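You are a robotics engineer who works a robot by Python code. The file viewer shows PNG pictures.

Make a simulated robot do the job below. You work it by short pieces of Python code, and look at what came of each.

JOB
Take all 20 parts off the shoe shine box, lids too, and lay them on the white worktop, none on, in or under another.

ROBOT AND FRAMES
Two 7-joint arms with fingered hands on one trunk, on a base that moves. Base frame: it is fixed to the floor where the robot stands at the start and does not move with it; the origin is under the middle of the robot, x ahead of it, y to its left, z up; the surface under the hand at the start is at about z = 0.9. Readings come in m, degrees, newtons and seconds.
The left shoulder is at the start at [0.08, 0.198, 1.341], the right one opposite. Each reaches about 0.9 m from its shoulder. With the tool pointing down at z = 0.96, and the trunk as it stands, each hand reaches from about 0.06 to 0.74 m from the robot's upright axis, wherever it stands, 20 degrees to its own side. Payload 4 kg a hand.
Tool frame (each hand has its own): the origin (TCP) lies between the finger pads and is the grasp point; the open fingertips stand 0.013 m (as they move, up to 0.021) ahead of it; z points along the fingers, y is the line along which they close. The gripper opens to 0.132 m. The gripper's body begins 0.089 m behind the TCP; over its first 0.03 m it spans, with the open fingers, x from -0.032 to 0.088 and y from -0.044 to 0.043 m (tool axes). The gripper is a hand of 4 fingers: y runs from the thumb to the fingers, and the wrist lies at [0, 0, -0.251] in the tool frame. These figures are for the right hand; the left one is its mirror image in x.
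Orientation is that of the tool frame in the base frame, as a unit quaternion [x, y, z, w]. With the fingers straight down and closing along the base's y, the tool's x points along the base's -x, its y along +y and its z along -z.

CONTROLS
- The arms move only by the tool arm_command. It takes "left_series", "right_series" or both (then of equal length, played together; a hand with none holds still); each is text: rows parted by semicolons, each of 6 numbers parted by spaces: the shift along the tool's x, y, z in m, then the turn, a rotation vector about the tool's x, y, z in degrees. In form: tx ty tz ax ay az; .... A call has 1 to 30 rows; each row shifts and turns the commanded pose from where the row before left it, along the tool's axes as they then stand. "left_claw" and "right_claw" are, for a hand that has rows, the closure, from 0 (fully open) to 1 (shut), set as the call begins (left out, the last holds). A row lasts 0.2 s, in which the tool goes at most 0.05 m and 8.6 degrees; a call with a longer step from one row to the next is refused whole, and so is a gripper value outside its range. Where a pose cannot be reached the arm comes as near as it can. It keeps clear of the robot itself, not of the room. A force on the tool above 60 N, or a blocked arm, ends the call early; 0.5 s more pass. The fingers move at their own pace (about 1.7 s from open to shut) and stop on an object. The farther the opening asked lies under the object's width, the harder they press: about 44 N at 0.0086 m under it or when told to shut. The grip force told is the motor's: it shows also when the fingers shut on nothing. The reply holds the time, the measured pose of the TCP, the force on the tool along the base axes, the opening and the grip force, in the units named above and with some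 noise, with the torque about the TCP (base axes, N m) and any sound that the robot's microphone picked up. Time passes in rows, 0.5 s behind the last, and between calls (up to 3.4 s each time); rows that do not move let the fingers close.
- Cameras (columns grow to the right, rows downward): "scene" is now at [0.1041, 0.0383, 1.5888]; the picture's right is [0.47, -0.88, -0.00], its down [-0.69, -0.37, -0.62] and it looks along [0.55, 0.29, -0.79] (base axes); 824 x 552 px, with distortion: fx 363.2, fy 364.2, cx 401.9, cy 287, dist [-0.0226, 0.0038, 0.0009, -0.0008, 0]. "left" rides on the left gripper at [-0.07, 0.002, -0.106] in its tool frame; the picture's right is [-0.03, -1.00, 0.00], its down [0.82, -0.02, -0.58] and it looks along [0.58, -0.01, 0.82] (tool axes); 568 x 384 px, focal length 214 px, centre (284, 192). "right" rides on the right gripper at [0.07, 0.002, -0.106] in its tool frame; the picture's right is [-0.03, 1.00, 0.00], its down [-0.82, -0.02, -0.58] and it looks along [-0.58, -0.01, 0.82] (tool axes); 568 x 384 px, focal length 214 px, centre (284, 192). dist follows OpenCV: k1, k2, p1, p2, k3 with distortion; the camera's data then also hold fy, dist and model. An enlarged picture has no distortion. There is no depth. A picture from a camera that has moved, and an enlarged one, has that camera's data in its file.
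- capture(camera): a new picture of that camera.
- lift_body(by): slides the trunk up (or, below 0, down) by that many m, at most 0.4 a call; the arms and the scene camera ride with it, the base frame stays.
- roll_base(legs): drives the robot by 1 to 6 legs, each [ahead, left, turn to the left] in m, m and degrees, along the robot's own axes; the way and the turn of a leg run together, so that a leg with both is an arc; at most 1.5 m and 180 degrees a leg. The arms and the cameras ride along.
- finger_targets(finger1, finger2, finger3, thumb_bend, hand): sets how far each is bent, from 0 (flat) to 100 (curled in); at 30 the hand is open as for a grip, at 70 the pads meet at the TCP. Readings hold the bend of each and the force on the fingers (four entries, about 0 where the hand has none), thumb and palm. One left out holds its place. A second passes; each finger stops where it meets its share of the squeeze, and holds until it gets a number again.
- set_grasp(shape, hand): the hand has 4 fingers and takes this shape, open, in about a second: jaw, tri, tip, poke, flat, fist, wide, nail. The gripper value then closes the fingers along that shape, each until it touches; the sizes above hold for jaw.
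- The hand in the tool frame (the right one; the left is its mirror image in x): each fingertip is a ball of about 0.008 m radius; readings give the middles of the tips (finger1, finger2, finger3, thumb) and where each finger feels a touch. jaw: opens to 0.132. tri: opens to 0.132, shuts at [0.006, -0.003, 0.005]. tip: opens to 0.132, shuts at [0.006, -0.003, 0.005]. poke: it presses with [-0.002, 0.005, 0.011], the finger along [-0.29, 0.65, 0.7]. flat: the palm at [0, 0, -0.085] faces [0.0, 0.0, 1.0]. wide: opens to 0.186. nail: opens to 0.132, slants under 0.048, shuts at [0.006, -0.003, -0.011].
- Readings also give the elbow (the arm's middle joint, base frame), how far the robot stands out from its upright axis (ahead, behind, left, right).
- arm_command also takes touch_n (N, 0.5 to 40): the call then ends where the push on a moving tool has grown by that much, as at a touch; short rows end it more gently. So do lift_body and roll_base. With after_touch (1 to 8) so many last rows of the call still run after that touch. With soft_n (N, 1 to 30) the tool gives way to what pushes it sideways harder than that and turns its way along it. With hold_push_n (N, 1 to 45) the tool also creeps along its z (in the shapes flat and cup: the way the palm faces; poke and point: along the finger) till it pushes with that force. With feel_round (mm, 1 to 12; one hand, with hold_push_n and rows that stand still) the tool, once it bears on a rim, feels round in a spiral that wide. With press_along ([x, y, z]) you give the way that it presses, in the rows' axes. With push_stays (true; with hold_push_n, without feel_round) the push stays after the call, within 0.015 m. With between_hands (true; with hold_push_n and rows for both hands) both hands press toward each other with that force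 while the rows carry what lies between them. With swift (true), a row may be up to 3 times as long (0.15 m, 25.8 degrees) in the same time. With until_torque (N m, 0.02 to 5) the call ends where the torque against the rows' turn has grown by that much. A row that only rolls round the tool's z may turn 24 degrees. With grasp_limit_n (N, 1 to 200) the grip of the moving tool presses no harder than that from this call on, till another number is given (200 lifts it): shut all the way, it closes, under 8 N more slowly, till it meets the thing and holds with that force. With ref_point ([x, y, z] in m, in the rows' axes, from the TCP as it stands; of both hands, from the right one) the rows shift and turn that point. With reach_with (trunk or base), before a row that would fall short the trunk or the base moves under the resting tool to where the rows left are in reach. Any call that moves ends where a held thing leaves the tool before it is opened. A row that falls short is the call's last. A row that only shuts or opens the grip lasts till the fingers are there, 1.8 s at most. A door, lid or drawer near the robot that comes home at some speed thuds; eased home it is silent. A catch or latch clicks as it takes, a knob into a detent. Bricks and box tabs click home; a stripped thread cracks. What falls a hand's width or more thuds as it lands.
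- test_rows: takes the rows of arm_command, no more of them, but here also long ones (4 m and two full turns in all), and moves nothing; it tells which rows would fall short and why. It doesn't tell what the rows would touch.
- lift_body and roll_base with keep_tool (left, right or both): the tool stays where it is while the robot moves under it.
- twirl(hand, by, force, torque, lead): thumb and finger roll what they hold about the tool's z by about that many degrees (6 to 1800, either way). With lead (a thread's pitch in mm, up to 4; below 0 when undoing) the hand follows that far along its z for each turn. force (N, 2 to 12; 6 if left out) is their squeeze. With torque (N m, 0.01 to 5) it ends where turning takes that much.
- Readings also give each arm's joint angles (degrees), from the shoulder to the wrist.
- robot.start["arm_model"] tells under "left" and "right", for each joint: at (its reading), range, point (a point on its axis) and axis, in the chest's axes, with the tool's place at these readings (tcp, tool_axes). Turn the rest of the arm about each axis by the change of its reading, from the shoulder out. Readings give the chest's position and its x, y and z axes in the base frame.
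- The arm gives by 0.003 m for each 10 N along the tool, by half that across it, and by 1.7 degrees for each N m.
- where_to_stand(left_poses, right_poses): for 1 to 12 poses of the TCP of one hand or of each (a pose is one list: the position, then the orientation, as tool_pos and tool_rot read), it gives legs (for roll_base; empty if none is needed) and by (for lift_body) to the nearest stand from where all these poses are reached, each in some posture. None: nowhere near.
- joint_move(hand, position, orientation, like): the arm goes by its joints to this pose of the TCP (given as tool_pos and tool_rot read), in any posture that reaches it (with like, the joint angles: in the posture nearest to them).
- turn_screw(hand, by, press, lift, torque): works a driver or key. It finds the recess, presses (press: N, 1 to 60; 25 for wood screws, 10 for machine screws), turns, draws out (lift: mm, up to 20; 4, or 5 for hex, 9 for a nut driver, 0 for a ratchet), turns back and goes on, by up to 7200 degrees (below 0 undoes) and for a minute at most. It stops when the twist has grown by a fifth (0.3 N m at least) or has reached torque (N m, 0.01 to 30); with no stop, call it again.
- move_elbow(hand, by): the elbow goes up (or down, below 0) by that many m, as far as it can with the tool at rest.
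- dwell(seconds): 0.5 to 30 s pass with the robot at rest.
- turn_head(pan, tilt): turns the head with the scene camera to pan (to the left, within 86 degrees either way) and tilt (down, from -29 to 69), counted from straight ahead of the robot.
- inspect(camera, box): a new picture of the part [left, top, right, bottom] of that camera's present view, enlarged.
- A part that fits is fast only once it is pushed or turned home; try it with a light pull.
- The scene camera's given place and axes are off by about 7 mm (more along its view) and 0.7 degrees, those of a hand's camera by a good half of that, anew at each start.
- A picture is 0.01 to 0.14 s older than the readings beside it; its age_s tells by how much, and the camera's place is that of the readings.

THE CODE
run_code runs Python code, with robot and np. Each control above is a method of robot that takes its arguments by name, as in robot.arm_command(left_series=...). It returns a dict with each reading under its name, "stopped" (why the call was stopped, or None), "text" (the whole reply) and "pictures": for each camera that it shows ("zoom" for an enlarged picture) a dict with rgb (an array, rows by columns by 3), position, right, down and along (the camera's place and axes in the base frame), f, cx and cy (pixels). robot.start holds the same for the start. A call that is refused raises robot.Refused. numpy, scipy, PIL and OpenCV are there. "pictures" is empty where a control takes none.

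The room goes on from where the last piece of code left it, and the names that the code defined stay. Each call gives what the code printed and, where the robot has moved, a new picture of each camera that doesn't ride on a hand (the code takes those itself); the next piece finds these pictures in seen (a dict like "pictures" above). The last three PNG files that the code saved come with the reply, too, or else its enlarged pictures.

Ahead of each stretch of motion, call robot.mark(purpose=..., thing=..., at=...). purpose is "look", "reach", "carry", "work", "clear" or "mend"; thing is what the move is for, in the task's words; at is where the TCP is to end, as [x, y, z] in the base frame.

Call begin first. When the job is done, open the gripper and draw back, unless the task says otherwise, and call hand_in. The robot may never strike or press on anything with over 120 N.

Request:
begin()

```text
The code runs in /workdir/runs/start0.
time: 0.0
left_tool_pos: [0.3471, 0.1737, 0.9876]
left_tool_rot: [0.0, 1.0, -0.001, 0.0]
left_contact_force: [0.6, 0.1, 0.0]
left_moment: [0.02, 0.0, 0.0]
left_grip_width: 0.1317
left_grip_force: 0.1
left_shape: jaw
left_bend: [30.0, 30.0, 30.0, 30.0]
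left_finger forces: [0.0, 0.0, 0.1, 0.0, 0.0, 0.0]
left_fingertips: [[-0.0178, 0.0749, 0.0046], [0.0185, 0.0739, 0.0056], [0.0177, -0.0738, 0.005], [-0.0176, -0.0737, 0.0055]]
left_joint angles: [-4.9, -61.2, 94.5, 82.5, 113.5, 155.5, -151.6]
left_elbow: [0.0553, 0.1977, 1.1392]
right_tool_pos: [0.5968, -0.116, 1.1089]
right_tool_rot: [0.0, 1.0, 0.0, -0.001]
right_contact_force: [-0.6, -0.1, 0.1]
right_moment: [0.0, 0.01, -0.01]
right_grip_width: 0.1317
right_grip_force: 0.1
right_shape: jaw
right_bend: [30.0, 30.0, 30.0, 30.0]
right_finger forces: [0.0, 0.0, 0.0, 0.0, 0.1, 0.0]
right_fingertips: [[0.018, 0.0745, 0.0054], [-0.0181, 0.0742, 0.0052], [-0.0183, -0.0738, 0.0054], [0.0178, -0.0742, 0.0054]]
right_joint angles: [-8.9, 26.1, 71.9, 20.2, 105.7, 164.0, 24.6]
right_elbow: [0.3118, -0.1631, 1.247]
trunk travel left (down, up): [-0.75, 0.09]
robot x, y, heading: [-0.002, -0.0009, 0.1]
stands out: [0.656, 0.275, 0.275, 0.275]
chest position: [0.0019, 0.0006, 1.3397]
chest axes: [[1.0, 0.0, -0.002], [0.0, 1.0, -0.0002], [0.002, 0.0002, 1.0]]
head pan, tilt: [28.1, 51.7]
at 0 s; pictures: scene
```

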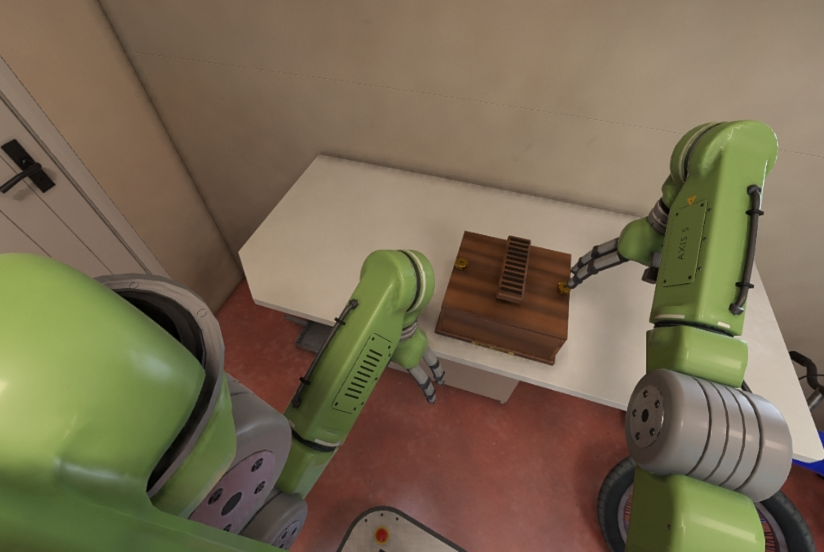

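```python
from PIL import Image
import numpy as np, json
print(robot.start.keys())
print(robot.start['arm_model'])
p=robot.start['pictures']['scene']
print({k:v for k,v in p.items() if k!='rgb'})
z=robot.inspect(camera='scene',box=[420,215,600,375])
print(z['text'])
Image.fromarray(z['pictures']['zoom']['rgb']).save('z.png')
for c in ['left','right']:
    r=robot.capture(camera=c)
    print(r['text'])
    Image.fromarray(r['pictures'][c]['rgb']).save(c+'.png')
```

```text
dict_keys(['stopped', 'text', 'time', 'left_tool_pos', 'left_tool_rot', 'left_contact_force', 'left_moment', 'left_grip_width', 'left_grip_force', 'left_shape', 'left_bend', 'left_finger forces', 'left_fingertips', 'left_joint angles', 'left_elbow', 'right_tool_pos', 'right_tool_rot', 'right_contact_force', 'right_moment', 'right_grip_width', 'right_grip_force', 'right_shape', 'right_bend', 'right_finger forces', 'right_fingertips', 'right_joint angles', 'right_elbow', 'trunk travel left (down, up)', 'robot x, y, heading', 'stands out', 'chest position', 'chest axes', 'head pan, tilt', 'pictures', 'arm_model'])
{'left': {'at': [-4.92, -61.19, 94.45, 82.46, 113.51, 155.51, -151.62], 'range': [[-107.0, 107.0], [-66.0, 124.0], [-26.0, 95.0], [2.0, 147.0], [-164.0, 164.0], [-164.0, 164.0], [-172.0, 172.0]], 'point': [[0.0772, 0.1972, 0.1004], [0.0774, 0.1972, 0.0003], [-0.0691, 0.2098, -0.0809], [0.0529, 0.1994, -0.2013], [0.1561, 0.1905, -0.1912], [0.3422, 0.1745, -0.1008], [0.3425, 0.1744, -0.1708]], 'axis': [[-0.002, -0.0002, 1.0], [-0.0857, -0.9963, -0.0004], [-0.0857, -0.9963, -0.0004], [-0.0857, -0.9963, -0.0004], [-0.8967, 0.0773, -0.4358], [-0.7637, 0.4122, 0.4968], [-0.0039, 0.0008, 1.0]], 'slides': [False, False, False, False, False, False, False], 'tcp': [0.3432, 0.1743, -0.3521], 'tool_axes': [[-1.0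, 0.0002, -0.0039], [0.0002, 1.0, -0.0008], [0.0039, -0.0008, -1.0]]}, 'right': {'at': [-8.92, 26.1, 71.86, 20.16, 105.72, 163.97, 24.64], 'range': [[-107.0, 107.0], [-66.0, 124.0], [-26.0, 95.0], [2.0, 147.0], [-164.0, 164.0], [-164.0, 164.0], [-172.0, 172.0]], 'point': [[0.0772, -0.1979, 0.1003], [0.0774, -0.1978, 0.0002], [0.1507, -0.1863, -0.1504], [0.3099, -0.1613, -0.0912], [0.4117, -0.1453, -0.0767], [0.5923, -0.117, 0.0215], [0.5925, -0.117, -0.0485]], 'axis': [[0.002, 0.0002, -1.0], [0.1551, -0.9879, 0.0001], [0.1551, -0.9879, 0.0001], [0.1551, -0.9879, 0.0001], [0.8703, 0.1367, 0.4732], [0.7886, 0.3612, -0.4977], [0.003, 0.0003, -1.0]], 'slides': [False, False, False, False, False, False, False], 'tcp': [0.5931, -0.1169, -0.2299], 'tool_axes': [[-1.0, 0.0, -0.003], [0.0, 1.0, 0.0003], [0.003, 0.0003, -1.0]]}}
{'position': array([0.1041, 0.0383, 1.5888]), 'right': array([ 4.709e-01, -8.822e-01, -7.000e-04]), 'down': array([-0.6934, -0.3697, -0.6184]), 'along': array([ 0.5453,  0.2917, -0.7858]), 'f': 363.2, 'cx': 401.9, 'cy': 287.0, 'fy': 364.2, 'dist': array([-0.0226,  0.0038,  0.0009, -0.0008,  0.    ]), 'model': 'radial', 'age_s': 0.103}
3.41 times; it has an f, cx and cy of its own
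taken
taken
at 0 s; pictures: z.png, left.png, right.png
```

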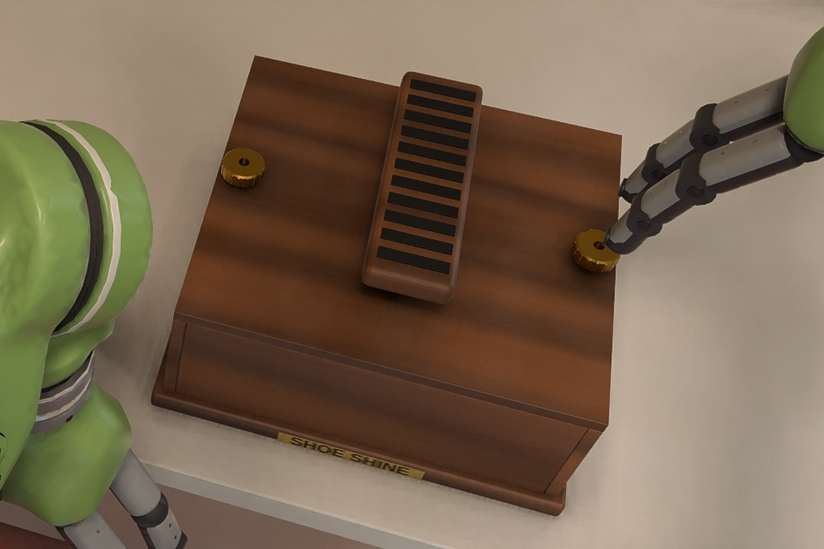

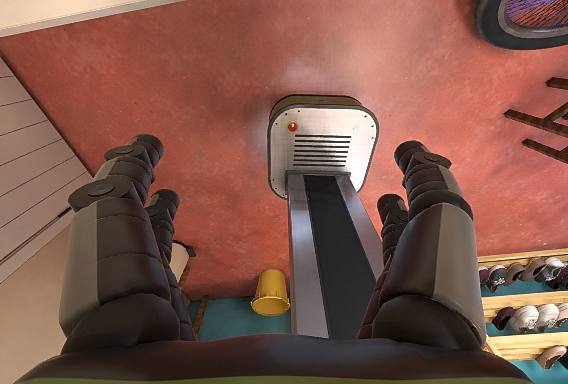

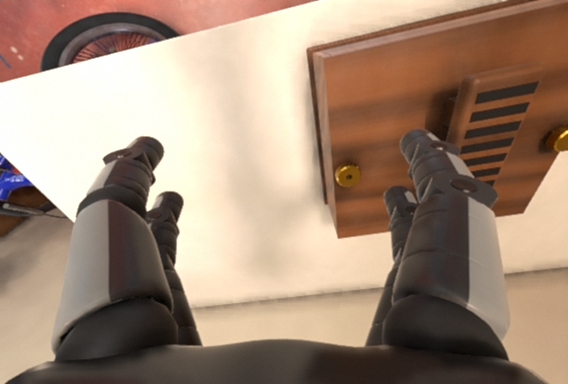

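```python
import cv2
from scipy.spatial.transform import Rotation as R
def ray(p,u,v):
    fx=p['f']; fy=p.get('fy',fx)
    if 'dist' in p and p['dist'] is not None and np.any(np.array(p['dist'])!=0):
        K=np.array([[fx,0,p['cx']],[0,fy,p['cy']],[0,0,1.]])
        x,y=cv2.undistortPoints(np.array([[[u,v]]],float),K,np.array(p['dist'],float))[0,0]
    else:
        x=(u-p['cx'])/fx; y=(v-p['cy'])/fy
    d=np.array(p['along'])+x*np.array(p['right'])+y*np.array(p['down'])
    return np.array(p['position'],float),d/np.linalg.norm(d)
def onz(p,u,v,z):
    o,d=ray(p,u,v); return o+d*(z-o[2])/d[2]
def proj(p,P):
    P=np.array(P,float)-np.array(p['position'])
    x=P@np.array(p['right']);y=P@np.array(p['down']);z=P@np.array(p['along'])
    x/=z;y/=z
    if 'dist' in p and p['dist'] is not None:
        k1,k2,p1,p2,k3=p['dist']; r2=x*x+y*y; k=1+k1*r2+k2*r2*r2+k3*r2**3
        x,y=x*k+2*p1*x*y+p2*(r2+2*x*x), y*k+p1*(r2+2*y*y)+2*p2*x*y
    return np.array([p['f']*x+p['cx'],p.get('fy',p['f'])*y+p['cy']])
def tri(*obs):
    A=np.zeros((3,3));b=np.zeros(3);rs=[]
    for p,u,v in obs:
        o,d=ray(p,u,v);M=np.eye(3)-np.outer(d,d);A+=M;b+=M@o;rs.append((o,M))
    X=np.linalg.solve(A,b)
    return X,[round(float(np.linalg.norm(M@(X-o))),4) for o,M in rs]
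def zoom(cam,box,name=None):
    z=robot.inspect(camera=cam,box=[int(b) for b in box])['pictures']['zoom']
    if name: Image.fromarray(z['rgb']).save(name+'.png')
    return z
def cap(cam,name=None):
    p=robot.capture(camera=cam)['pictures'][cam]
    if name: Image.fromarray(p['rgb']).save(name+'.png')
    return p
np.set_printoptions(precision=4,suppress=True,linewidth=150)
z0=z['pictures']['zoom']
z1=zoom('scene',[480,225,560,315],'a')
z2=zoom('right',[290,0,568,250],'b')
z3=zoom('scene',[425,290,580,380],'c')
print({k:v for k,v in z2.items() if k!='rgb'}, z2['rgb'].shape)
```

```text
{'position': array([ 0.5282, -0.1144,  1.2152]), 'right': array([0.0237, 0.9997, 0.0002]), 'down': array([ 0.8168, -0.0195,  0.5766]), 'along': array([ 0.5764, -0.0135, -0.817 ]), 'f': 328.4, 'cx': 131.8, 'cy': 294.9, 'age_s': 0.105} (384, 568, 3)
at 0 s; pictures: a.png, b.png, c.png
```

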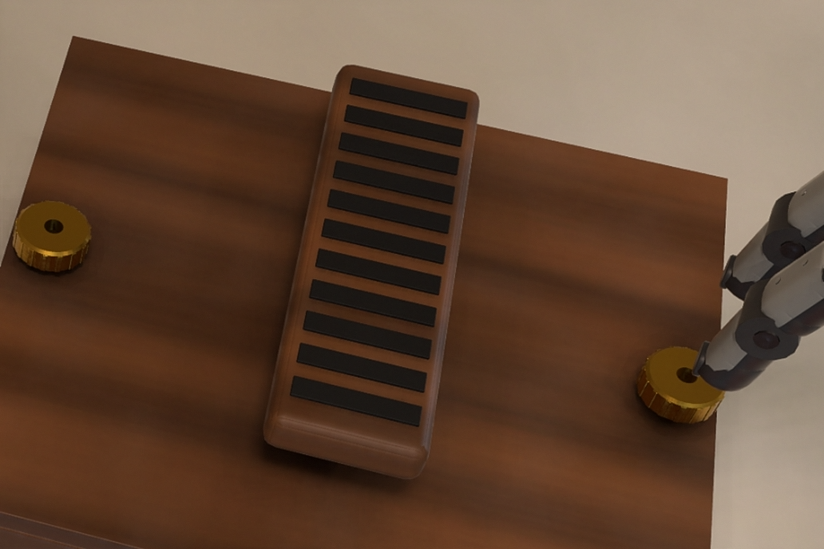

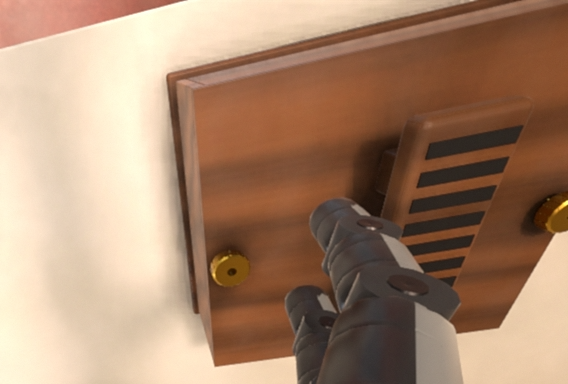

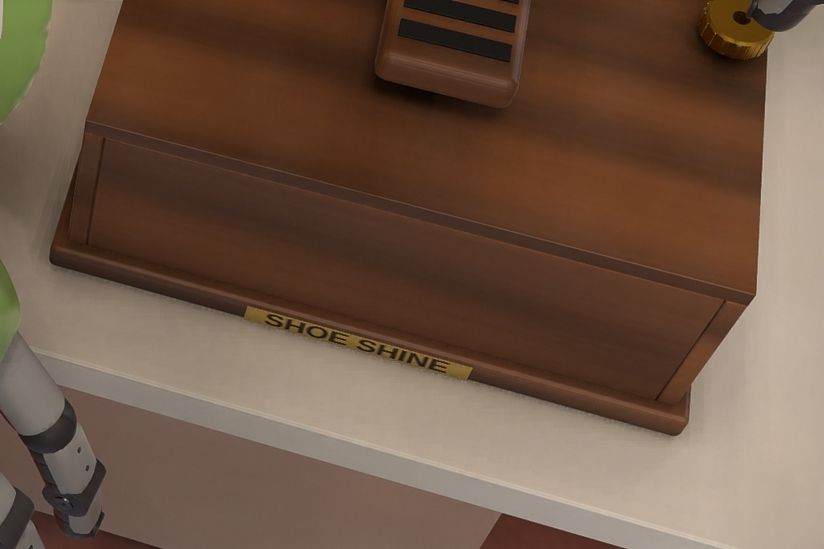

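```python
print('nutR',tri((z0,599,245),(z2,231,271)), tri((z1,686,375),(z2,231,271)))
print('BR',tri((z0,622,135),(z2,215,365)))
print('BL',tri((z0,255,56),(z2,500,327)))
print('FR',tri((z0,608,425),(z2,195,88)))
sc=robot.start['pictures']['scene']
for n,(u,v) in dict(tBL=(319,155),tL=(239,253),tFL=(254,301),tFR=(820,460),tBR=(760,245)).items():
    print(n,onz(sc,u,v,0.9))
print(onz(z3,52,262,0.9),onz(z3,680,435,0.9))
```

```text
nutR (array([ 0.6587, -0.0416,  1.0094]), [0.0049, 0.0049]) (array([ 0.659 , -0.0414,  1.0088]), [0.0048, 0.0048])
BR (array([ 0.7844, -0.0351,  0.9852]), [0.0037, 0.0037])
BL (array([0.7273, 0.2047, 0.9983]), [0.0033, 0.0033])
FR (array([ 0.5422, -0.0761,  1.0063]), [0.0049, 0.0049])
tBL [0.9521 0.8107 0.9   ]
tL [0.4814 0.7235 0.9   ]
tFL [0.3819 0.5811 0.9   ]
tFR [ 0.589  -0.5532  0.9   ]
tBR [ 1.1689 -0.4965  0.9   ]
[0.5035 0.1699 0.9   ] [ 0.5479 -0.0799  0.9   ]
at 0 s; pictures: none, as the robot has not moved
```

```python
import time
S=robot.start
def tips(r,h):
    Rm=R.from_quat(r[h+'_tool_rot']).as_matrix()
    return np.array(r[h+'_tool_pos'])+np.array(r[h+'_fingertips'])@Rm.T
def draw(p,pts,name,rad=None,scale=1):
    im=p['rgb'].copy()
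    if scale!=1: im=cv2.resize(im,None,fx=scale,fy=scale,interpolation=cv2.INTER_CUBIC)
    for P in pts:
        u=(proj(p,P)+0.5)*scale-0.5
        if not np.all(np.abs(u)<1e5): continue
        d=(np.array(P)-p['position'])@p['along']
        if d<=0: continue
        rr=int(round(scale*p['f']*rad/d)) if rad else 3
        cv2.circle(im,(int(round(u[0])),int(round(u[1]))),rr,(0,255,255),1)
        cv2.circle(im,(int(round(u[0])),int(round(u[1]))),1,(255,0,0),-1)
    Image.fromarray(im).save(name+'.png')
za=zoom('scene',[550,235,650,305]); draw(za,tips(S,'right'),'a',0.008)
zb=zoom('scene',[380,345,480,415]); draw(zb,tips(S,'left'),'b',0.008)
pr=cap('right'); draw(pr,tips(S,'right'),'c',0.008,scale=2)
print(z1['f'],z1['cx'],z1['cy'])
```

```text
2211.0 -310.4 378.9
at 0 s; pictures: a.png, b.png, c.png
```

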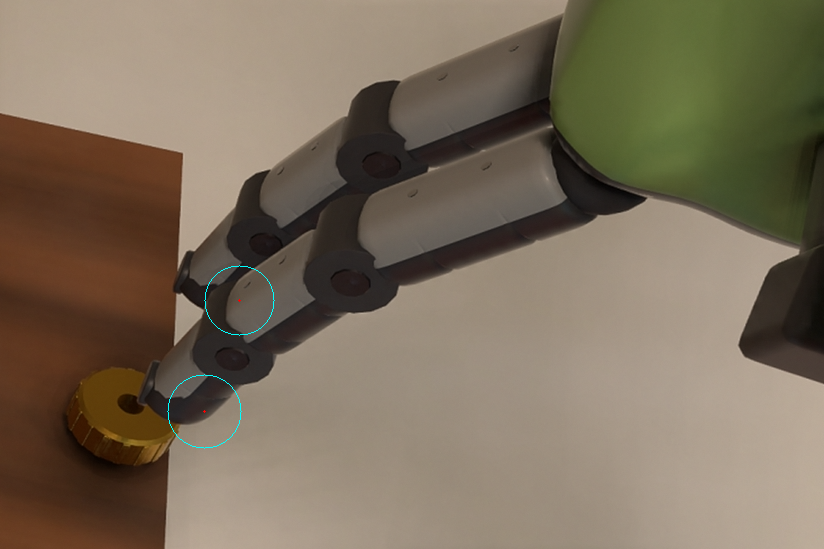

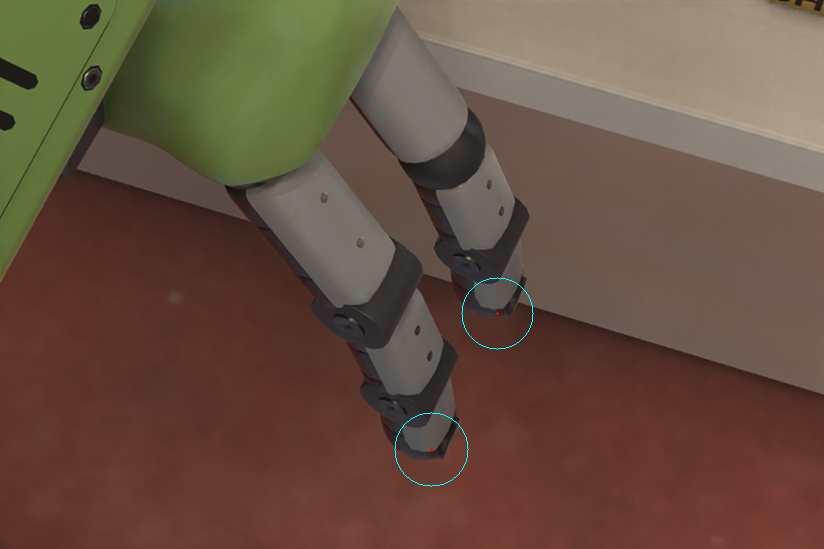

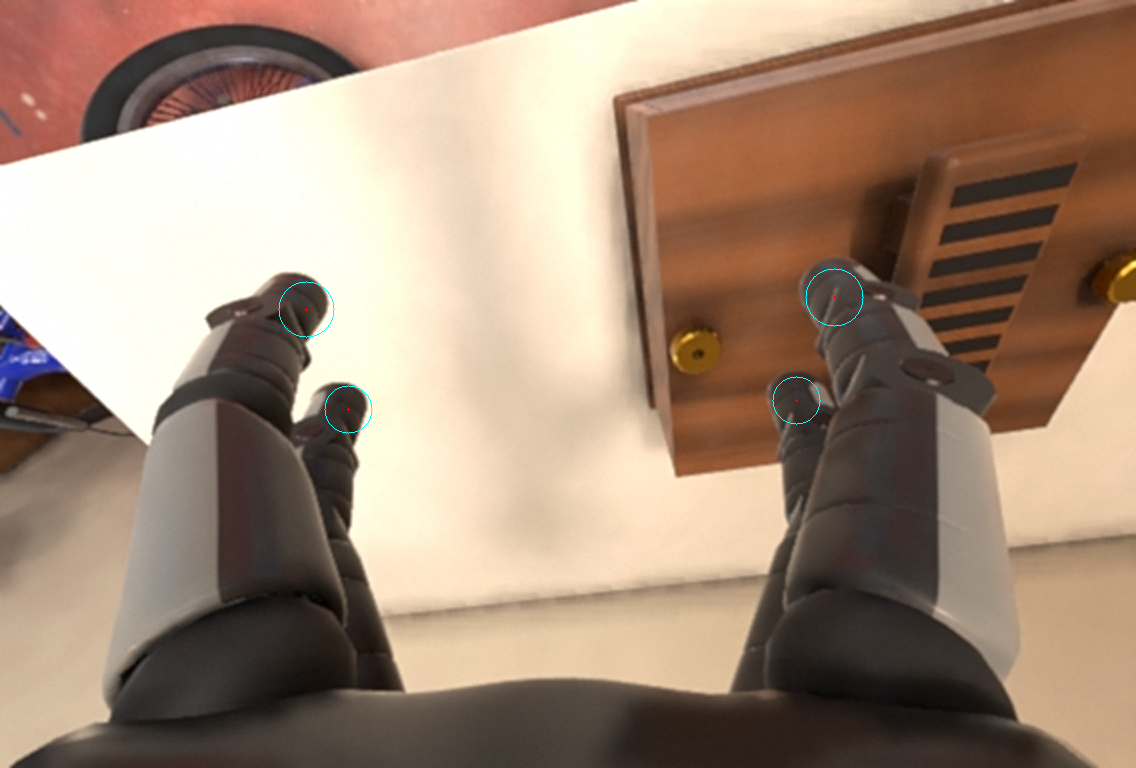

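```python
from scipy.spatial.transform import Slerp
from scipy.optimize import least_squares
R0=R.from_quat([0,1,0,0])
def Y(psi,tilt=None):
    r=R.from_euler('z',psi,degrees=True)*R0
    if tilt is not None: r=R.from_rotvec(np.radians(tilt))*r
    return r
st={'r':S}
LOG=[]
def upd(r):
    if 'left_tool_pos' in r: st['r']=r; LOG.append({k:v for k,v in r.items() if k not in('pictures','text')})
    return r
def pose(h,r=None):
    r=r or st['r']; return np.array(r[h+'_tool_pos'],float),R.from_quat(r[h+'_tool_rot'])
def yaw(h):
    x=pose(h)[1].apply([0,1,0]); return np.degrees(np.arctan2(-x[0],x[1]))
def dense(p0,r0,wps,rad=0.04):
    P=[np.array(p0,float)];Q=[r0]
    for w in wps:
        P.append(np.array(w[0],float));Q.append(w[1] if len(w)>1 and w[1] is not None else Q[-1])
    n=len(P)-1
    sl=Slerp(np.arange(n+1),R.concatenate(Q))
    L=[np.linalg.norm(P[i+1]-P[i]) for i in range(n)]
    ts=np.linspace(0,n,200*n+1)
    def lin(t):
        i=min(int(t),n-1);return P[i]+(t-i)*(P[i+1]-P[i])
    out=np.array([lin(t) for t in ts])
    for i in range(1,n):
        rr=wps[i-1][2] if len(wps[i-1])>2 else rad
        d=min(rr,0.5*L[i-1],0.5*L[i])
        if d<1e-4: continue
        ta=i-d/L[i-1];tb=i+d/L[i];A=lin(ta);B=lin(tb)
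        for k,t in enumerate(ts):
            if ta<t<tb:
                s=0.5*(t-ta)/(i-ta) if t<i else 0.5+0.5*(t-i)/(tb-i)
                out[k]=(1-s)**2*A+2*s*(1-s)*P[i]+s*s*B
    return out,sl(ts)
def cost(D,v,w):
    P,Q=D
    dl=np.linalg.norm(np.diff(P,axis=0),axis=1)/v
    da=np.degrees((Q[:-1].inv()*Q[1:]).magnitude())/w
    return np.r_[0,np.cumsum(np.maximum(np.maximum(dl,da),1e-9))]
def prof(n):
    if n<=2: w=np.ones(n)
    else:
        w=np.ones(n);w[0]=0.55;w[-1]=0.35
        if n>4: w[-2]=0.7
    return np.r_[0,np.cumsum(w)]
def nrows(c):
    n=1
    while prof(n)[-1]<c: n+=1
    return n
def rows_of(D,c,n):
    P,Q=D;pf=prof(n);s=pf/pf[-1]*c[-1]
    f=np.interp(s,c,np.arange(len(c)))
    Ps=np.array([np.interp(f,np.arange(len(c)),P[:,k]) for k in range(3)]).T
    Qs=Slerp(np.arange(len(c)),Q)(np.clip(f,0,len(c)-1))
    return [np.r_[Qs[k].inv().apply(Ps[k+1]-Ps[k]),np.degrees((Qs[k].inv()*Qs[k+1]).as_rotvec())] for k in range(n)]
def ser(rows): return '; '.join(' '.join('%.5f'%x for x in r) for r in rows)
def brief(r,hs=('left','right')):
    print('t',r.get('time'),'stopped:',r.get('stopped'))
    for h in hs:
        p,q=pose(h,r);y=q.apply([0,1,0])
        print(' ',h,p,'yaw %.1f'%np.degrees(np.arctan2(-y[0],y[1])),'z',q.apply([0,0,1]).round(3),'F',r[h+'_contact_force'],'M',r[h+'_moment'],'w',r[h+'_grip_width'],'gf',r[h+'_grip_force'],'ff',r[h+'_finger forces'],'j',r[h+'_joint angles'])
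    known=set(S.keys())
    for k in r:
        if k not in known: print('  *',k,r[k])
    for l in r['text'].split('\n'):
        if l.split(':')[0] not in r: print('  >',l)
def plan(left=None,right=None,v=0.045,w=8.0,rad=0.04,n=None):
    Ds={h:dense(*pose(h),wp,rad) for h,wp in(('left',left),('right',right)) if wp}
    cs={h:cost(D,v,w) for h,D in Ds.items()}
    n=max([nrows(c[-1]) for c in cs.values()]+[n or 1])
    return {h:rows_of(Ds[h],cs[h],n) for h in Ds},n
def test(left=None,right=None,**k):
    rw,n=plan(left,right,**k)
    print(n,'rows:',robot.test_rows(**{h+'_series':ser(r[:30]) for h,r in rw.items()})['text'])
def go(left=None,right=None,v=0.045,w=8.0,rad=0.04,n=None,lc=None,rc=None,hold=0,quiet=False,**kw):
    rw,n=plan(left,right,v,w,rad,n)
    for h in rw: rw[h]=rw[h]+[np.zeros(6)]*hold
    n+=hold
    for i in range(0,n,30):
        a={h+'_series':ser(r[i:i+30]) for h,r in rw.items()}
        if i==0:
            if lc is not None:a['left_claw']=lc
            if rc is not None:a['right_claw']=rc
        r=upd(robot.arm_command(**a,**kw))
        if r['stopped']: break
    if not quiet or r['stopped']: brief(r,tuple(rw))
    return r
PL=[([0.36,0.174,1.10],Y(25)),([0.47,0.16,1.14],Y(90))]
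PR=[([0.645,-0.07,1.11],Y(101))]
test(PL,PR)
for u in [((255,56),(622,135)),((175,313),(608,425)),((175,313),(255,56)),((608,425),(622,135))]:
    a=onz(z0,*u[0],1.0);b=onz(z0,*u[1],1.0);d=b-a;print(a,b,np.linalg.norm(d),np.degrees(np.arctan2(d[1],d[0])))
```

```text
15 rows: left hand would fall short: row 2, 3, 4, 5, 6, 7, 8, 10, 12, 14 (row 2: joint 3, 6 at its end (1 is at the shoulder); short by 0.032 m and 7.0 degrees; no clear posture reaches the last pose from here; it does with the base -0.1 m ahead and 0.0 to the left; it does with the tool turned by [0.0, -30.0, 0.0] degrees about the base axes; with reach_with the robot looks for a place from which the rows are in reach)
left fingertips at the last pose, as now bent (base frame): [[0.394, 0.179, 1.135], [0.395, 0.143, 1.135], [0.543, 0.143, 1.135], [0.542, 0.179, 1.135]]
right fingertips at the last pose, as now bent (base frame): [[0.575, -0.103, 1.105], [0.568, -0.067, 1.105], [0.714, -0.039, 1.106], [0.72, -0.074, 1.106]]
[0.7304 0.2053 1.    ] [ 0.7732 -0.0334  1.    ] 0.24250934106399832 -79.83167398826541
[0.5071 0.1649 1.    ] [ 0.5498 -0.0731  1.    ] 0.24182740916642412 -79.83076869708755
[0.5071 0.1649 1.    ] [0.7304 0.2053 1.    ] 0.22691225461035008 10.234529637001875
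[ 0.5498 -0.0731  1.    ] [ 0.7732 -0.0334  1.    ] 0.22690867040954296 10.062338767976618
at 0 s; pictures: scene
```

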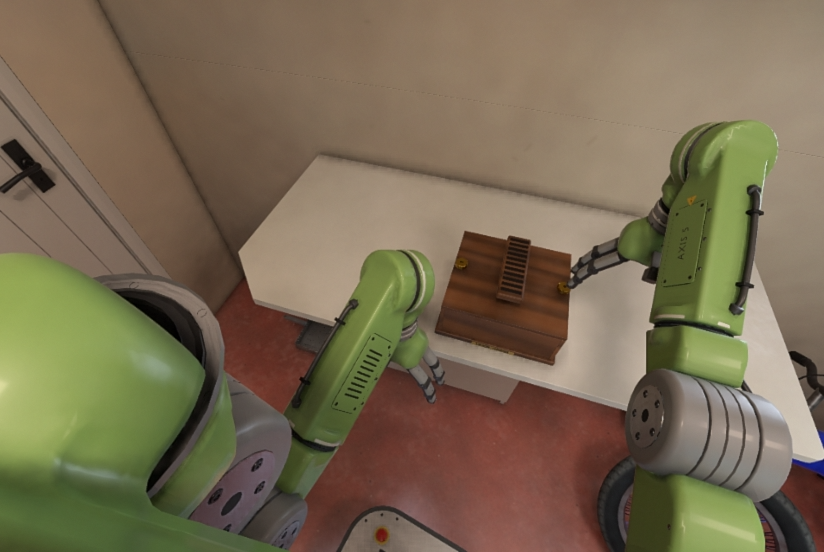

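```python
AM=S['arm_model']
def fk(h,q,pts=False):
    m=AM[h];Rm=np.eye(3);t=np.zeros(3);out=[]
    for i in range(7):
        a=np.array(m['axis'][i]);a=a/np.linalg.norm(a);p=np.array(m['point'][i])
        out.append(Rm@p+t)
        Ri=R.from_rotvec(a*np.radians(q[i]-m['at'][i])).as_matrix()
        t=t+Rm@(p-Ri@p);Rm=Rm@Ri
    P=Rm@np.array(m['tcp'])+t;Q=Rm@np.array(m['tool_axes']).T
    return (P,Q,np.array(out)) if pts else (P,Q)
def ik(h,P,Q,q0):
    rg=np.array(AM[h]['range']);Qm=Q.as_matrix()
    def f(q):
        p,r=fk(h,q);return np.r_[(p-P)*100,np.degrees(R.from_matrix(r@Qm.T).as_rotvec())*0.5,(q-q0)*1e-4]
    s=least_squares(f,np.clip(q0,rg[:,0]+.01,rg[:,1]-.01),bounds=(rg[:,0],rg[:,1]),max_nfev=60)
    return s.x,np.linalg.norm(s.fun[:6])
# planar map, tool down: forearm pitch must be <= about 28 deg up
m=AM['right'];pts=np.array(m['point'])
sh=pts[1];u=pts[5]-sh;u[2]=0;u/=np.linalg.norm(u)
pl=lambda p:np.array([(p-sh)@u,p[2]-sh[2]])
A,B,C=pl(pts[2]),pl(pts[3]),pl(pts[5]);print(A,B,C)
ang=lambda v:np.arctan2(v[1],v[0])
l1,l2,l3=np.linalg.norm(A),np.linalg.norm(B-A),np.linalg.norm(C-B);print(l1,l2,l3)
d2,d3,d4=np.meshgrid(np.radians(np.arange(-66,124,1.5)-m['at'][1]),np.radians(np.arange(-26,95.1,1.5)-m['at'][2]),np.radians(np.arange(2,147,1.5)-m['at'][3]))
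a1=ang(A)+d2;a2=ang(B-A)+d2+d3;a3=ang(C-B)+d2+d3+d4
fa=np.degrees(d2+d3+d4)+28.25
X=l1*np.cos(a1)+l2*np.cos(a2)+l3*np.cos(a3);Z=l1*np.sin(a1)+l2*np.sin(a2)+l3*np.sin(a3)-0.2514+1.34
ok=(fa<=28.3)&(fa>-90)
for r_ in np.arange(0.2,0.72,0.04):
    s=ok&(abs(X-r_)<0.004)
    if s.any(): print('r from shoulder %.2f  TCP z %.3f..%.3f'%(r_,Z[s].min(),Z[s].max()))
```

```text
[ 0.0742 -0.1506] [ 0.2353 -0.0914] [0.5212 0.0213]
0.16788537754633107 0.1716807493357195 0.30726786322873956
r from shoulder 0.20  TCP z 0.472..0.970
r from shoulder 0.24  TCP z 0.487..0.993
r from shoulder 0.28  TCP z 0.505..0.992
r from shoulder 0.32  TCP z 0.524..0.994
r from shoulder 0.36  TCP z 0.549..1.005
r from shoulder 0.40  TCP z 0.578..1.027
r from shoulder 0.44  TCP z 0.611..1.063
r from shoulder 0.48  TCP z 0.652..1.138
r from shoulder 0.52  TCP z 0.699..1.164
r from shoulder 0.56  TCP z 0.758..1.205
r from shoulder 0.60  TCP z 0.838..1.337
r from shoulder 0.64  TCP z 0.971..1.204
at 0 s; pictures: none, as the robot has not moved
```

```python
robot.mark(purpose='reach',thing='shoe shine box',at=[0.42,0.2,1.07])
r=upd(robot.lift_body(by=0.085)); print(r['stopped'],r['left_tool_pos'],r['trunk travel left (down, up)'])
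r=upd(robot.roll_base(legs=[[0.104,-0.046,10.1]])); print(r['stopped'],r['robot x, y, heading'])
r=upd(robot.turn_head(pan=0,tilt=58)); brief(r)
print(r['chest position'],r['chest axes'])
```

```text
None [0.3464, 0.1744, 1.0715] [-0.835, 0.005]
None [0.1094, -0.0358, 10.3]
t 4.8 stopped: None
  left [0.4196 0.1968 1.071 ] yaw 10.2 z [-0.002 -0.002 -1.   ] F [-0.1, -0.8, -0.3] M [0.0, 0.01, 0.03] w 0.1317 gf 0.0 ff [0.0, 0.0, 0.0, 0.0, 0.0, 0.1] j [-4.9, -62.1, 96.0, 81.6, 113.7, 155.3, -151.5]
  right [ 0.7172 -0.0458  1.1925] yaw 10.1 z [-0.002 -0.    -1.   ] F [-0.4, -0.7, -0.5] M [0.03, 0.05, 0.02] w 0.1317 gf 0.1 ff [0.0, 0.0, 0.1, 0.0, 0.0, 0.0] j [-8.9, 26.6, 72.4, 19.0, 105.8, 163.9, 24.7]
[0.1114, -0.0368, 1.4226] [[0.9842, 0.1772, -0.0024], [-0.1772, 0.9842, -0.0002], [0.0023, 0.0007, 1.0]]
at 5 s; pictures: scene
```

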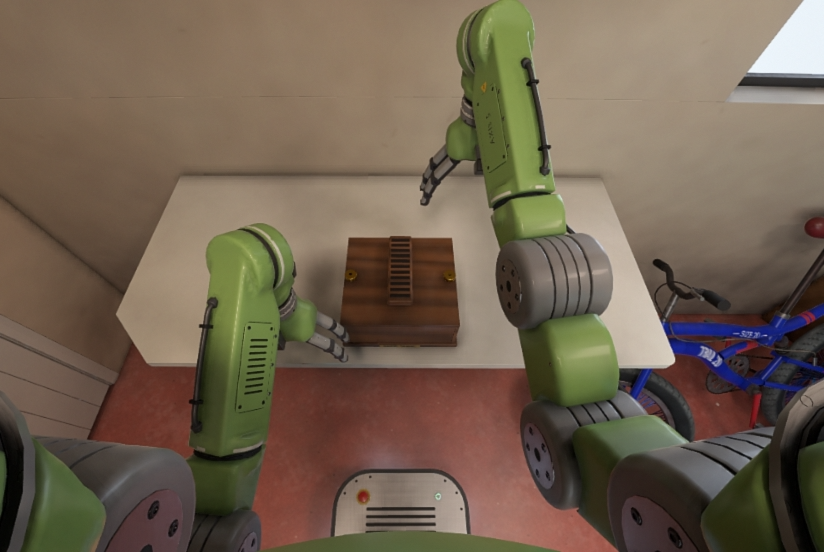

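```python
S1=st['r']
sc1=seen['scene'];print({k:v for k,v in sc1.items() if k!='rgb'})
y0=zoom('scene',[315,228,495,356],'a')
yr=cap('right'); Image.fromarray(cv2.resize(yr['rgb'],None,fx=2,fy=2,interpolation=cv2.INTER_CUBIC)).save('b.png')
y1=zoom('scene',[385,150,485,218]); draw(y1,tips(S1,'right'),'c',0.008)
y2=zoom('scene',[290,305,390,373])
```

```text
{'position': array([ 0.2133, -0.0178,  1.662 ]), 'right': array([ 0.1789, -0.9839,  0.0002]), 'down': array([-0.8351, -0.152 , -0.5288]), 'along': array([ 0.5203,  0.0944, -0.8488]), 'f': 363.2, 'cx': 401.9, 'cy': 287.0, 'fy': 364.2, 'dist': array([-0.0226,  0.0038,  0.0009, -0.0008,  0.    ]), 'model': 'radial', 'age_s': 0.1}
at 5 s; pictures: a.png, b.png, c.png
```

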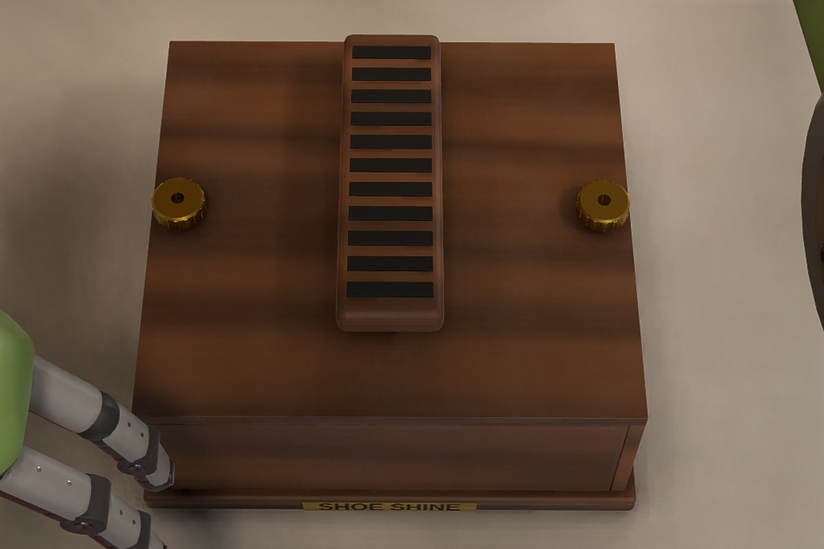

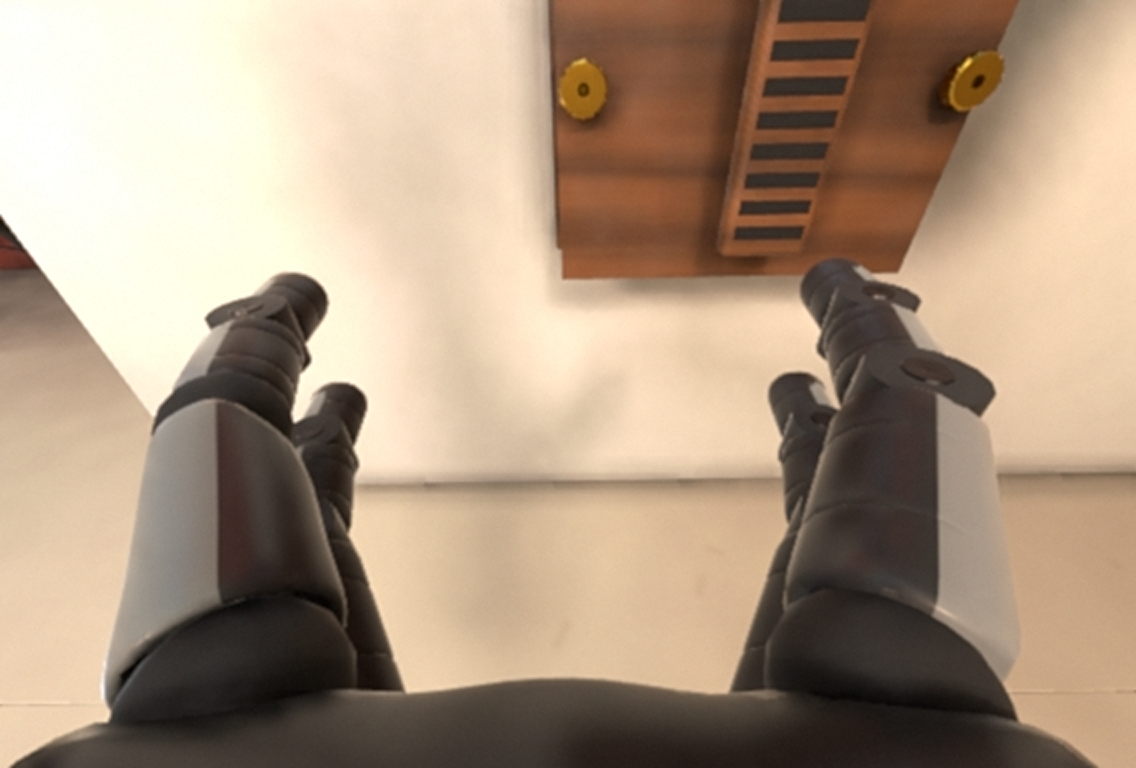

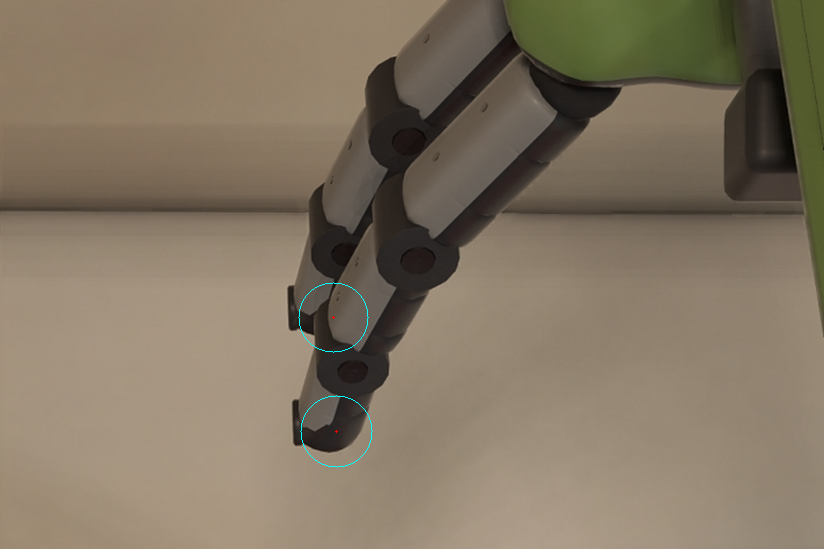

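```python
def multi(ims,name,cols=2):
    h=max(i.shape[0] for i in ims);w=max(i.shape[1] for i in ims);rows=(len(ims)+cols-1)//cols
    M=np.zeros((rows*h,cols*w,3),np.uint8)
    for k,i in enumerate(ims): M[(k//cols)*h:(k//cols)*h+i.shape[0],(k%cols)*w:(k%cols)*w+i.shape[1]]=i
    Image.fromarray(M).save(name+'.png')
def ov(p,pts,rad):
    draw(p,pts,'/tmp/t',rad); return np.array(Image.open('/tmp/t.png'))
FT={}
for h in('right','left'):
    p=cap(h);T=tips(S1,h);ims=[];FT[h]=[]
    for P in T:
        u=proj(p,P);zz=zoom(h,[u[0]-47,u[1]-32,u[0]+47,u[1]+32]);FT[h].append(zz);ims.append(ov(zz,[P],0.008));print(h,proj(zz,P),zz['f'])
    multi(ims,h)
```

```text
right [286.3521 192.339 ] 1282.9
right [284.9685 197.7737] 1282.9
right [287.4685 193.0279] 1282.9
right [288.1628 193.    ] 1282.9
left [285.7524 193.4227] 1282.9
left [286.7776 192.4998] 1282.9
left [285.6975 193.8985] 1282.9
left [287.8431 193.149 ] 1282.9
at 5 s; pictures: right.png, t.png, left.png
```

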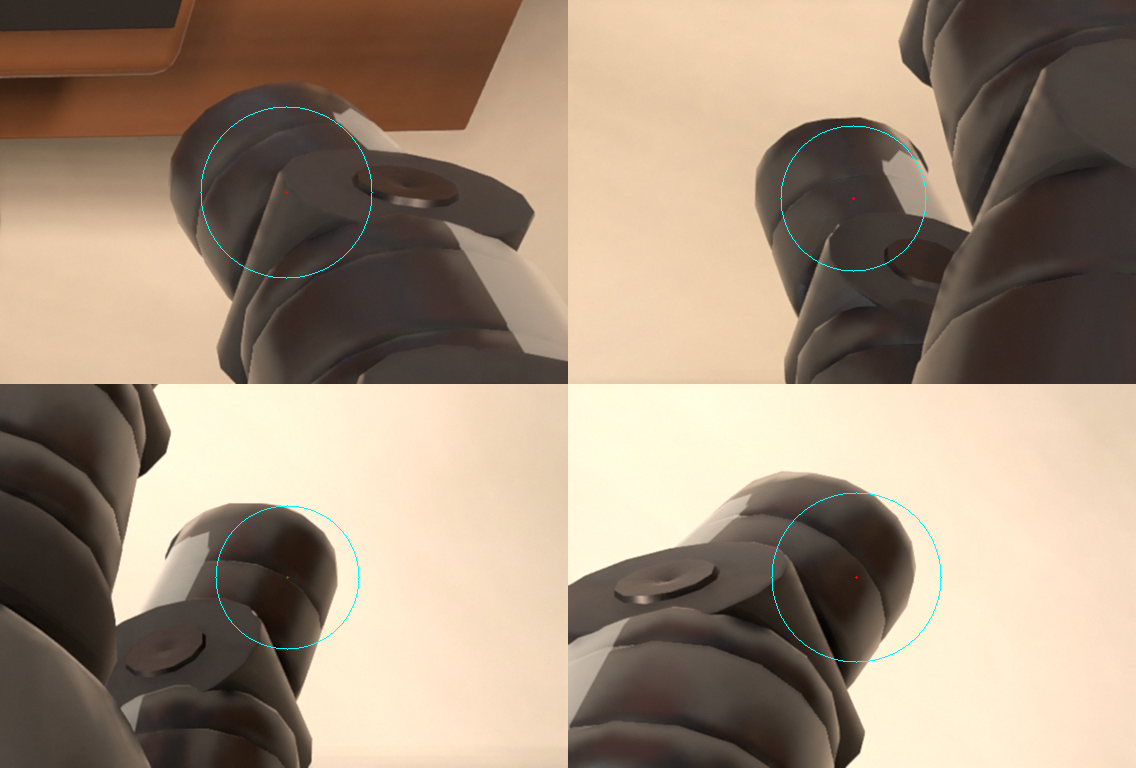

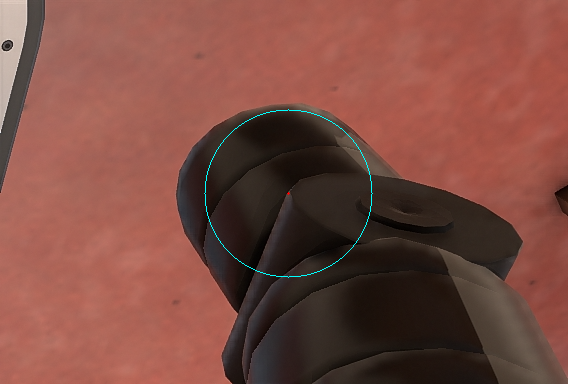

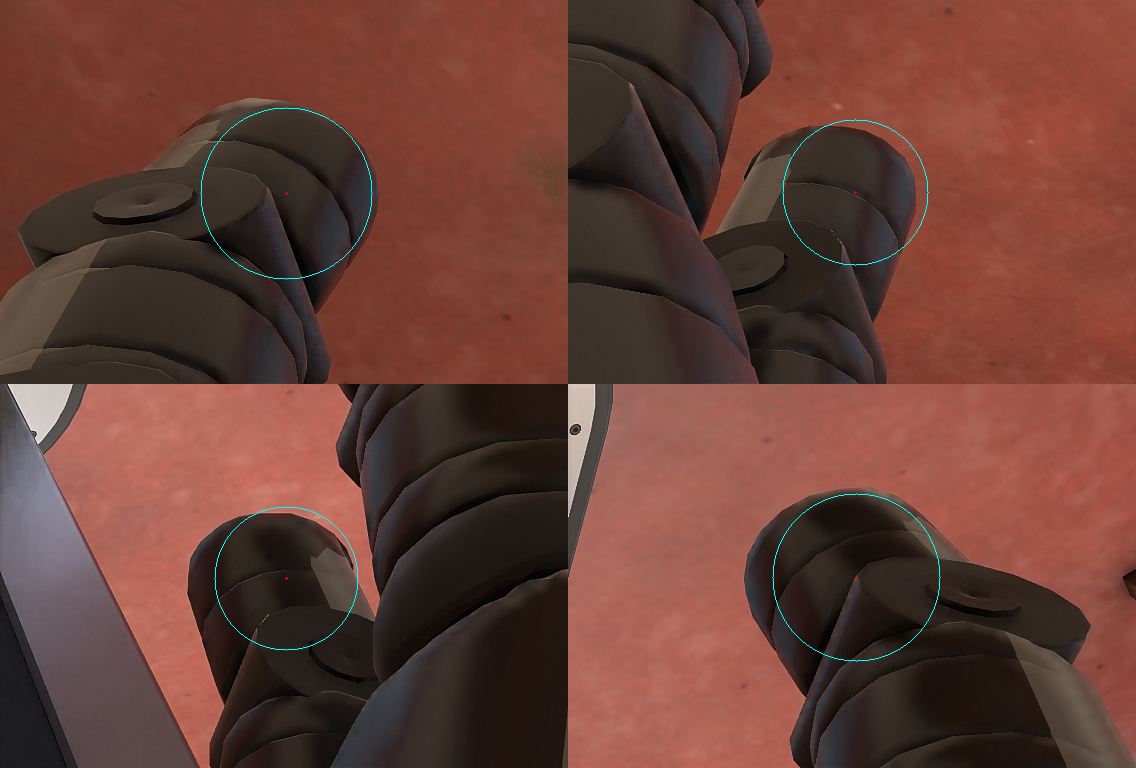

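```python
CAL={'scene':np.zeros(6),'left':np.zeros(6),'right':np.zeros(6)}
def meta(p): return {k:v for k,v in p.items() if k!='rgb'}
def fix(p,cam,c=None):
    c=CAL[cam] if c is None else c
    M=np.array([p['right'],p['down'],p['along']]).T
    U,_,Vt=np.linalg.svd(M);M=U@Vt
    q=dict(p);q['position']=np.array(p['position'])+M@c[:3]
    M2=M@R.from_rotvec(c[3:]).as_matrix()
    q['right'],q['down'],q['along']=M2.T
    q['cam']=cam
    return q
OBS=[];KN=[]
def ob(name,cam,p,u,v,s=1.2): OBS.append((name,cam,meta(p),u,v,s))
def kn(P,cam,p,u,v,s): KN.append((np.array(P),cam,meta(p),u,v,s))
for n,uv in dict(BL=(255,56),BR=(622,135),FR=(608,425),FL=(175,313),nR=(599,245),nL=(244,162)).items(): ob(n,'scene',z0,*uv)
for n,uv in dict(BL=(73,36),BR=(727,179),nR=(686,375),nL=(53,226)).items(): ob(n,'scene',z1,*uv,2)
for n,uv in dict(BL=(169,41),BR=(614,43),FR=(647,418),nR=(604,200),nL=(177,198)).items(): ob(n,'scene',y0,*uv,1.5)
for n,uv in dict(nR=(231,271),BR=(215,365),BL=(500,327)).items(): ob(n,'right',z2,*uv,1.2)
for n,uv in dict(nR=(583,89),nL=(979,81),BR=(562,279),BL=(897,273)).items(): ob(n,'right',yr,uv[0]/2-.25,uv[1]/2-.25,0.8)
def nomtips(r,h):
    s=1 if h=='right' else -1
    T=np.array([[.018*s,.074,.005],[-.018*s,.074,.005],[-.018*s,-.074,.005],[.018*s,-.074,.005]])
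    p,q=pose(h,r);return p+q.apply(T)
for h,uvs in dict(right=[(270.6,170),(269,190.5),(257,190.5),(247,173.5)],left=[(277.5,185),(265,198.5),(268,200.5),(275,190.5)]).items():
    for P,zz,uv in zip(nomtips(S1,h),FT[h],uvs): kn(P,h,zz,*uv,10)
kn(nomtips(S1,'right')[0],'scene',y1,331,417,8)
kn(nomtips(S,'right')[0],'scene',za,180,390,8)
kn(nomtips(S,'left')[2],'scene',zb,424,425,8)
kn(nomtips(S,'left')[3],'scene',zb,489,284,8)
PT={}
def ba(show=True):
    names=sorted(n for n in {o[0] for o in OBS} if sum(o[0]==n for o in OBS)>1)
    obs=[o for o in OBS if o[0] in names]
    X0=[PT[n] if n in PT else tri(*[(o[2],o[3],o[4]) for o in obs if o[0]==n])[0] for n in names]
    cams=['scene','left','right']
    sg=np.r_[[.004,.004,.007],np.radians([.5]*3),[.0025,.0025,.004],np.radians([.3]*3),[.0025,.0025,.004],np.radians([.3]*3)]
    def f(x):
        C={c:x[6*i:6*i+6] for i,c in enumerate(cams)};X=dict(zip(names,x[18:].reshape(-1,3)))
        res=[x[:18]/sg]
        for n,c,p,u,v,s in obs:
            d=np.linalg.norm(X0[names.index(n)]-p['position']); ss=np.hypot(s,0.0004*p['f']/d)
            res.append((proj(fix(p,c,C[c]),X[n])-[u,v])/ss)
        for P,c,p,u,v,s in KN: res.append((proj(fix(p,c,C[c]),P)-[u,v])/s)
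        return np.concatenate(res)
    s=least_squares(f,np.r_[np.concatenate([CAL[c] for c in cams]),np.ravel(X0)],x_scale=1e-3,loss='soft_l1',f_scale=2.)
    for i,c in enumerate(cams): CAL[c]=s.x[6*i:6*i+6]
    cov=np.sqrt(np.diag(np.linalg.inv(s.jac.T@s.jac)))
    for n,X in zip(names,s.x[18:].reshape(-1,3)): PT[n]=X
    if show:
        for i,c in enumerate(cams): print(c,(CAL[c][:3]*1e3).round(1),np.degrees(CAL[c][3:]).round(2),'+-',(cov[6*i:6*i+3]*1e3).round(1))
        for n,e in zip(names,cov[18:].reshape(-1,3)): print(n,PT[n],(e*1e3).round(1))
        rr=s.fun[18:].reshape(-1,2);print('rms',np.sqrt((rr**2).mean()),[(o[0] if isinstance(o[0],str) else 'kn',o[1],e.round(1)) for o,e in zip(obs+KN,rr) if np.abs(e).max()>2])
OBS=[o for o in OBS if o[0]!='FL']
ba()
```

```text
scene [-0.1  0.8 -5.2] [-0.29  0.18  0.23] +- [2.7 3.  1.7]
left [ 1.6 -0.   0. ] [ 0.02  0.08 -0.01] +- [1.  0.8 0.8]
right [2.5 1.4 2. ] [-0.01 -0.09  0.38] +- [0.9 0.8 0.8]
BL [0.7273 0.1999 0.999 ] [1.9 1.3 2. ]
BR [ 0.7683 -0.0402  0.9988] [2.1 1.  2.5]
FR [ 0.5449 -0.0789  0.9995] [3.4 1.1 5.4]
nL [0.6187 0.1661 1.0137] [1.3 1.  1.6]
nR [ 0.6536 -0.0449  1.015 ] [1.1 0.7 1.6]
rms 0.5528853271654485 [('BL', 'right', array([-2. ,  0.5])), ('BL', 'right', array([ 2.2, -1. ]))]
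at 5 s; pictures: none, as the robot has not moved
```

```python
TH=9.7;C0=np.array([0.6362,0.0606,0]);RW=R.from_euler('z',TH,degrees=True)
def W(u,v,z): return C0+RW.apply([u,v,z])
def iW(P): return RW.inv().apply(np.array(P)-C0)
def YW(psi,tilt=None): return Y(psi+TH,None if tilt is None else RW.apply(tilt))
y0f=fix(y0,'scene');yrf=fix(yr,'right');z0f=fix(z0,'scene');z1f=fix(z1,'scene');z2f=fix(z2,'right')
for a in [((y0f,353,46),(yrf,401,119),(z1f,353,79)),((y0f,430,46),(yrf,367,119.5),(z1f,467,102)),((y0f,433,297),(z2f,430,143),(z1f,419,426)),((y0f,347,297),(z2f,524,126),(z1f,290,397))]:
    X,e=tri(*a);print(iW(X),e)
for n in PT: print(n,iW(PT[n]))
sf=fix(sc1,'scene')
for n,(u,v) in dict(tBL=(181,176),tL=(117,314),tFL=(149,364),tFR=(674,367),tBR=(602,178)).items(): print(n,iW(onz(sf,u,v,0.9)))
print(iW(onz(y0f,634,510,0.9)),iW(onz(y0f,146,508,0.9)))
PL=[(W(0,0.107,1.06),YW(90))]
PR=[(W(0,-0.107,1.06),YW(90))]
test(PL,PR)
```

```text
[0.074  0.0196 1.0438] [0.0001, 0.0004, 0.0004]
[ 0.0738 -0.0198  1.0442] [0.0001, 0.0001, 0.0001]
[-0.0754 -0.0202  1.0466] [0.0002, 0.0004, 0.0004]
[-0.0753  0.0194  1.0464] [0.0003, 0.0013, 0.0011]
BL [0.1133 0.1219 0.999 ]
BR [ 0.1133 -0.1216  0.9988]
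FR [-0.1135 -0.1221  0.9995]
nL [0.0005 0.107  1.0137]
nR [-0.0006 -0.107   1.015 ]
tBL [0.4358 0.6791 0.9   ]
tL [-0.0408  0.6773  0.9   ]
tFL [-0.1638  0.5535  0.9   ]
tFR [-0.1646 -0.6069  0.9   ]
tBR [ 0.4353 -0.6178  0.9   ]
[-0.1189 -0.1284  0.9   ] [-0.1192  0.1275  0.9   ]
13 rows: every row is in reach
left fingertips at the last pose, as now bent (base frame): [[0.541, 0.171, 1.057], [0.547, 0.135, 1.057], [0.693, 0.16, 1.057], [0.687, 0.195, 1.057]]
right fingertips at the last pose, as now bent (base frame): [[0.583, -0.076, 1.056], [0.577, -0.041, 1.056], [0.723, -0.016, 1.056], [0.729, -0.051, 1.056]]
at 5 s; pictures: scene
```

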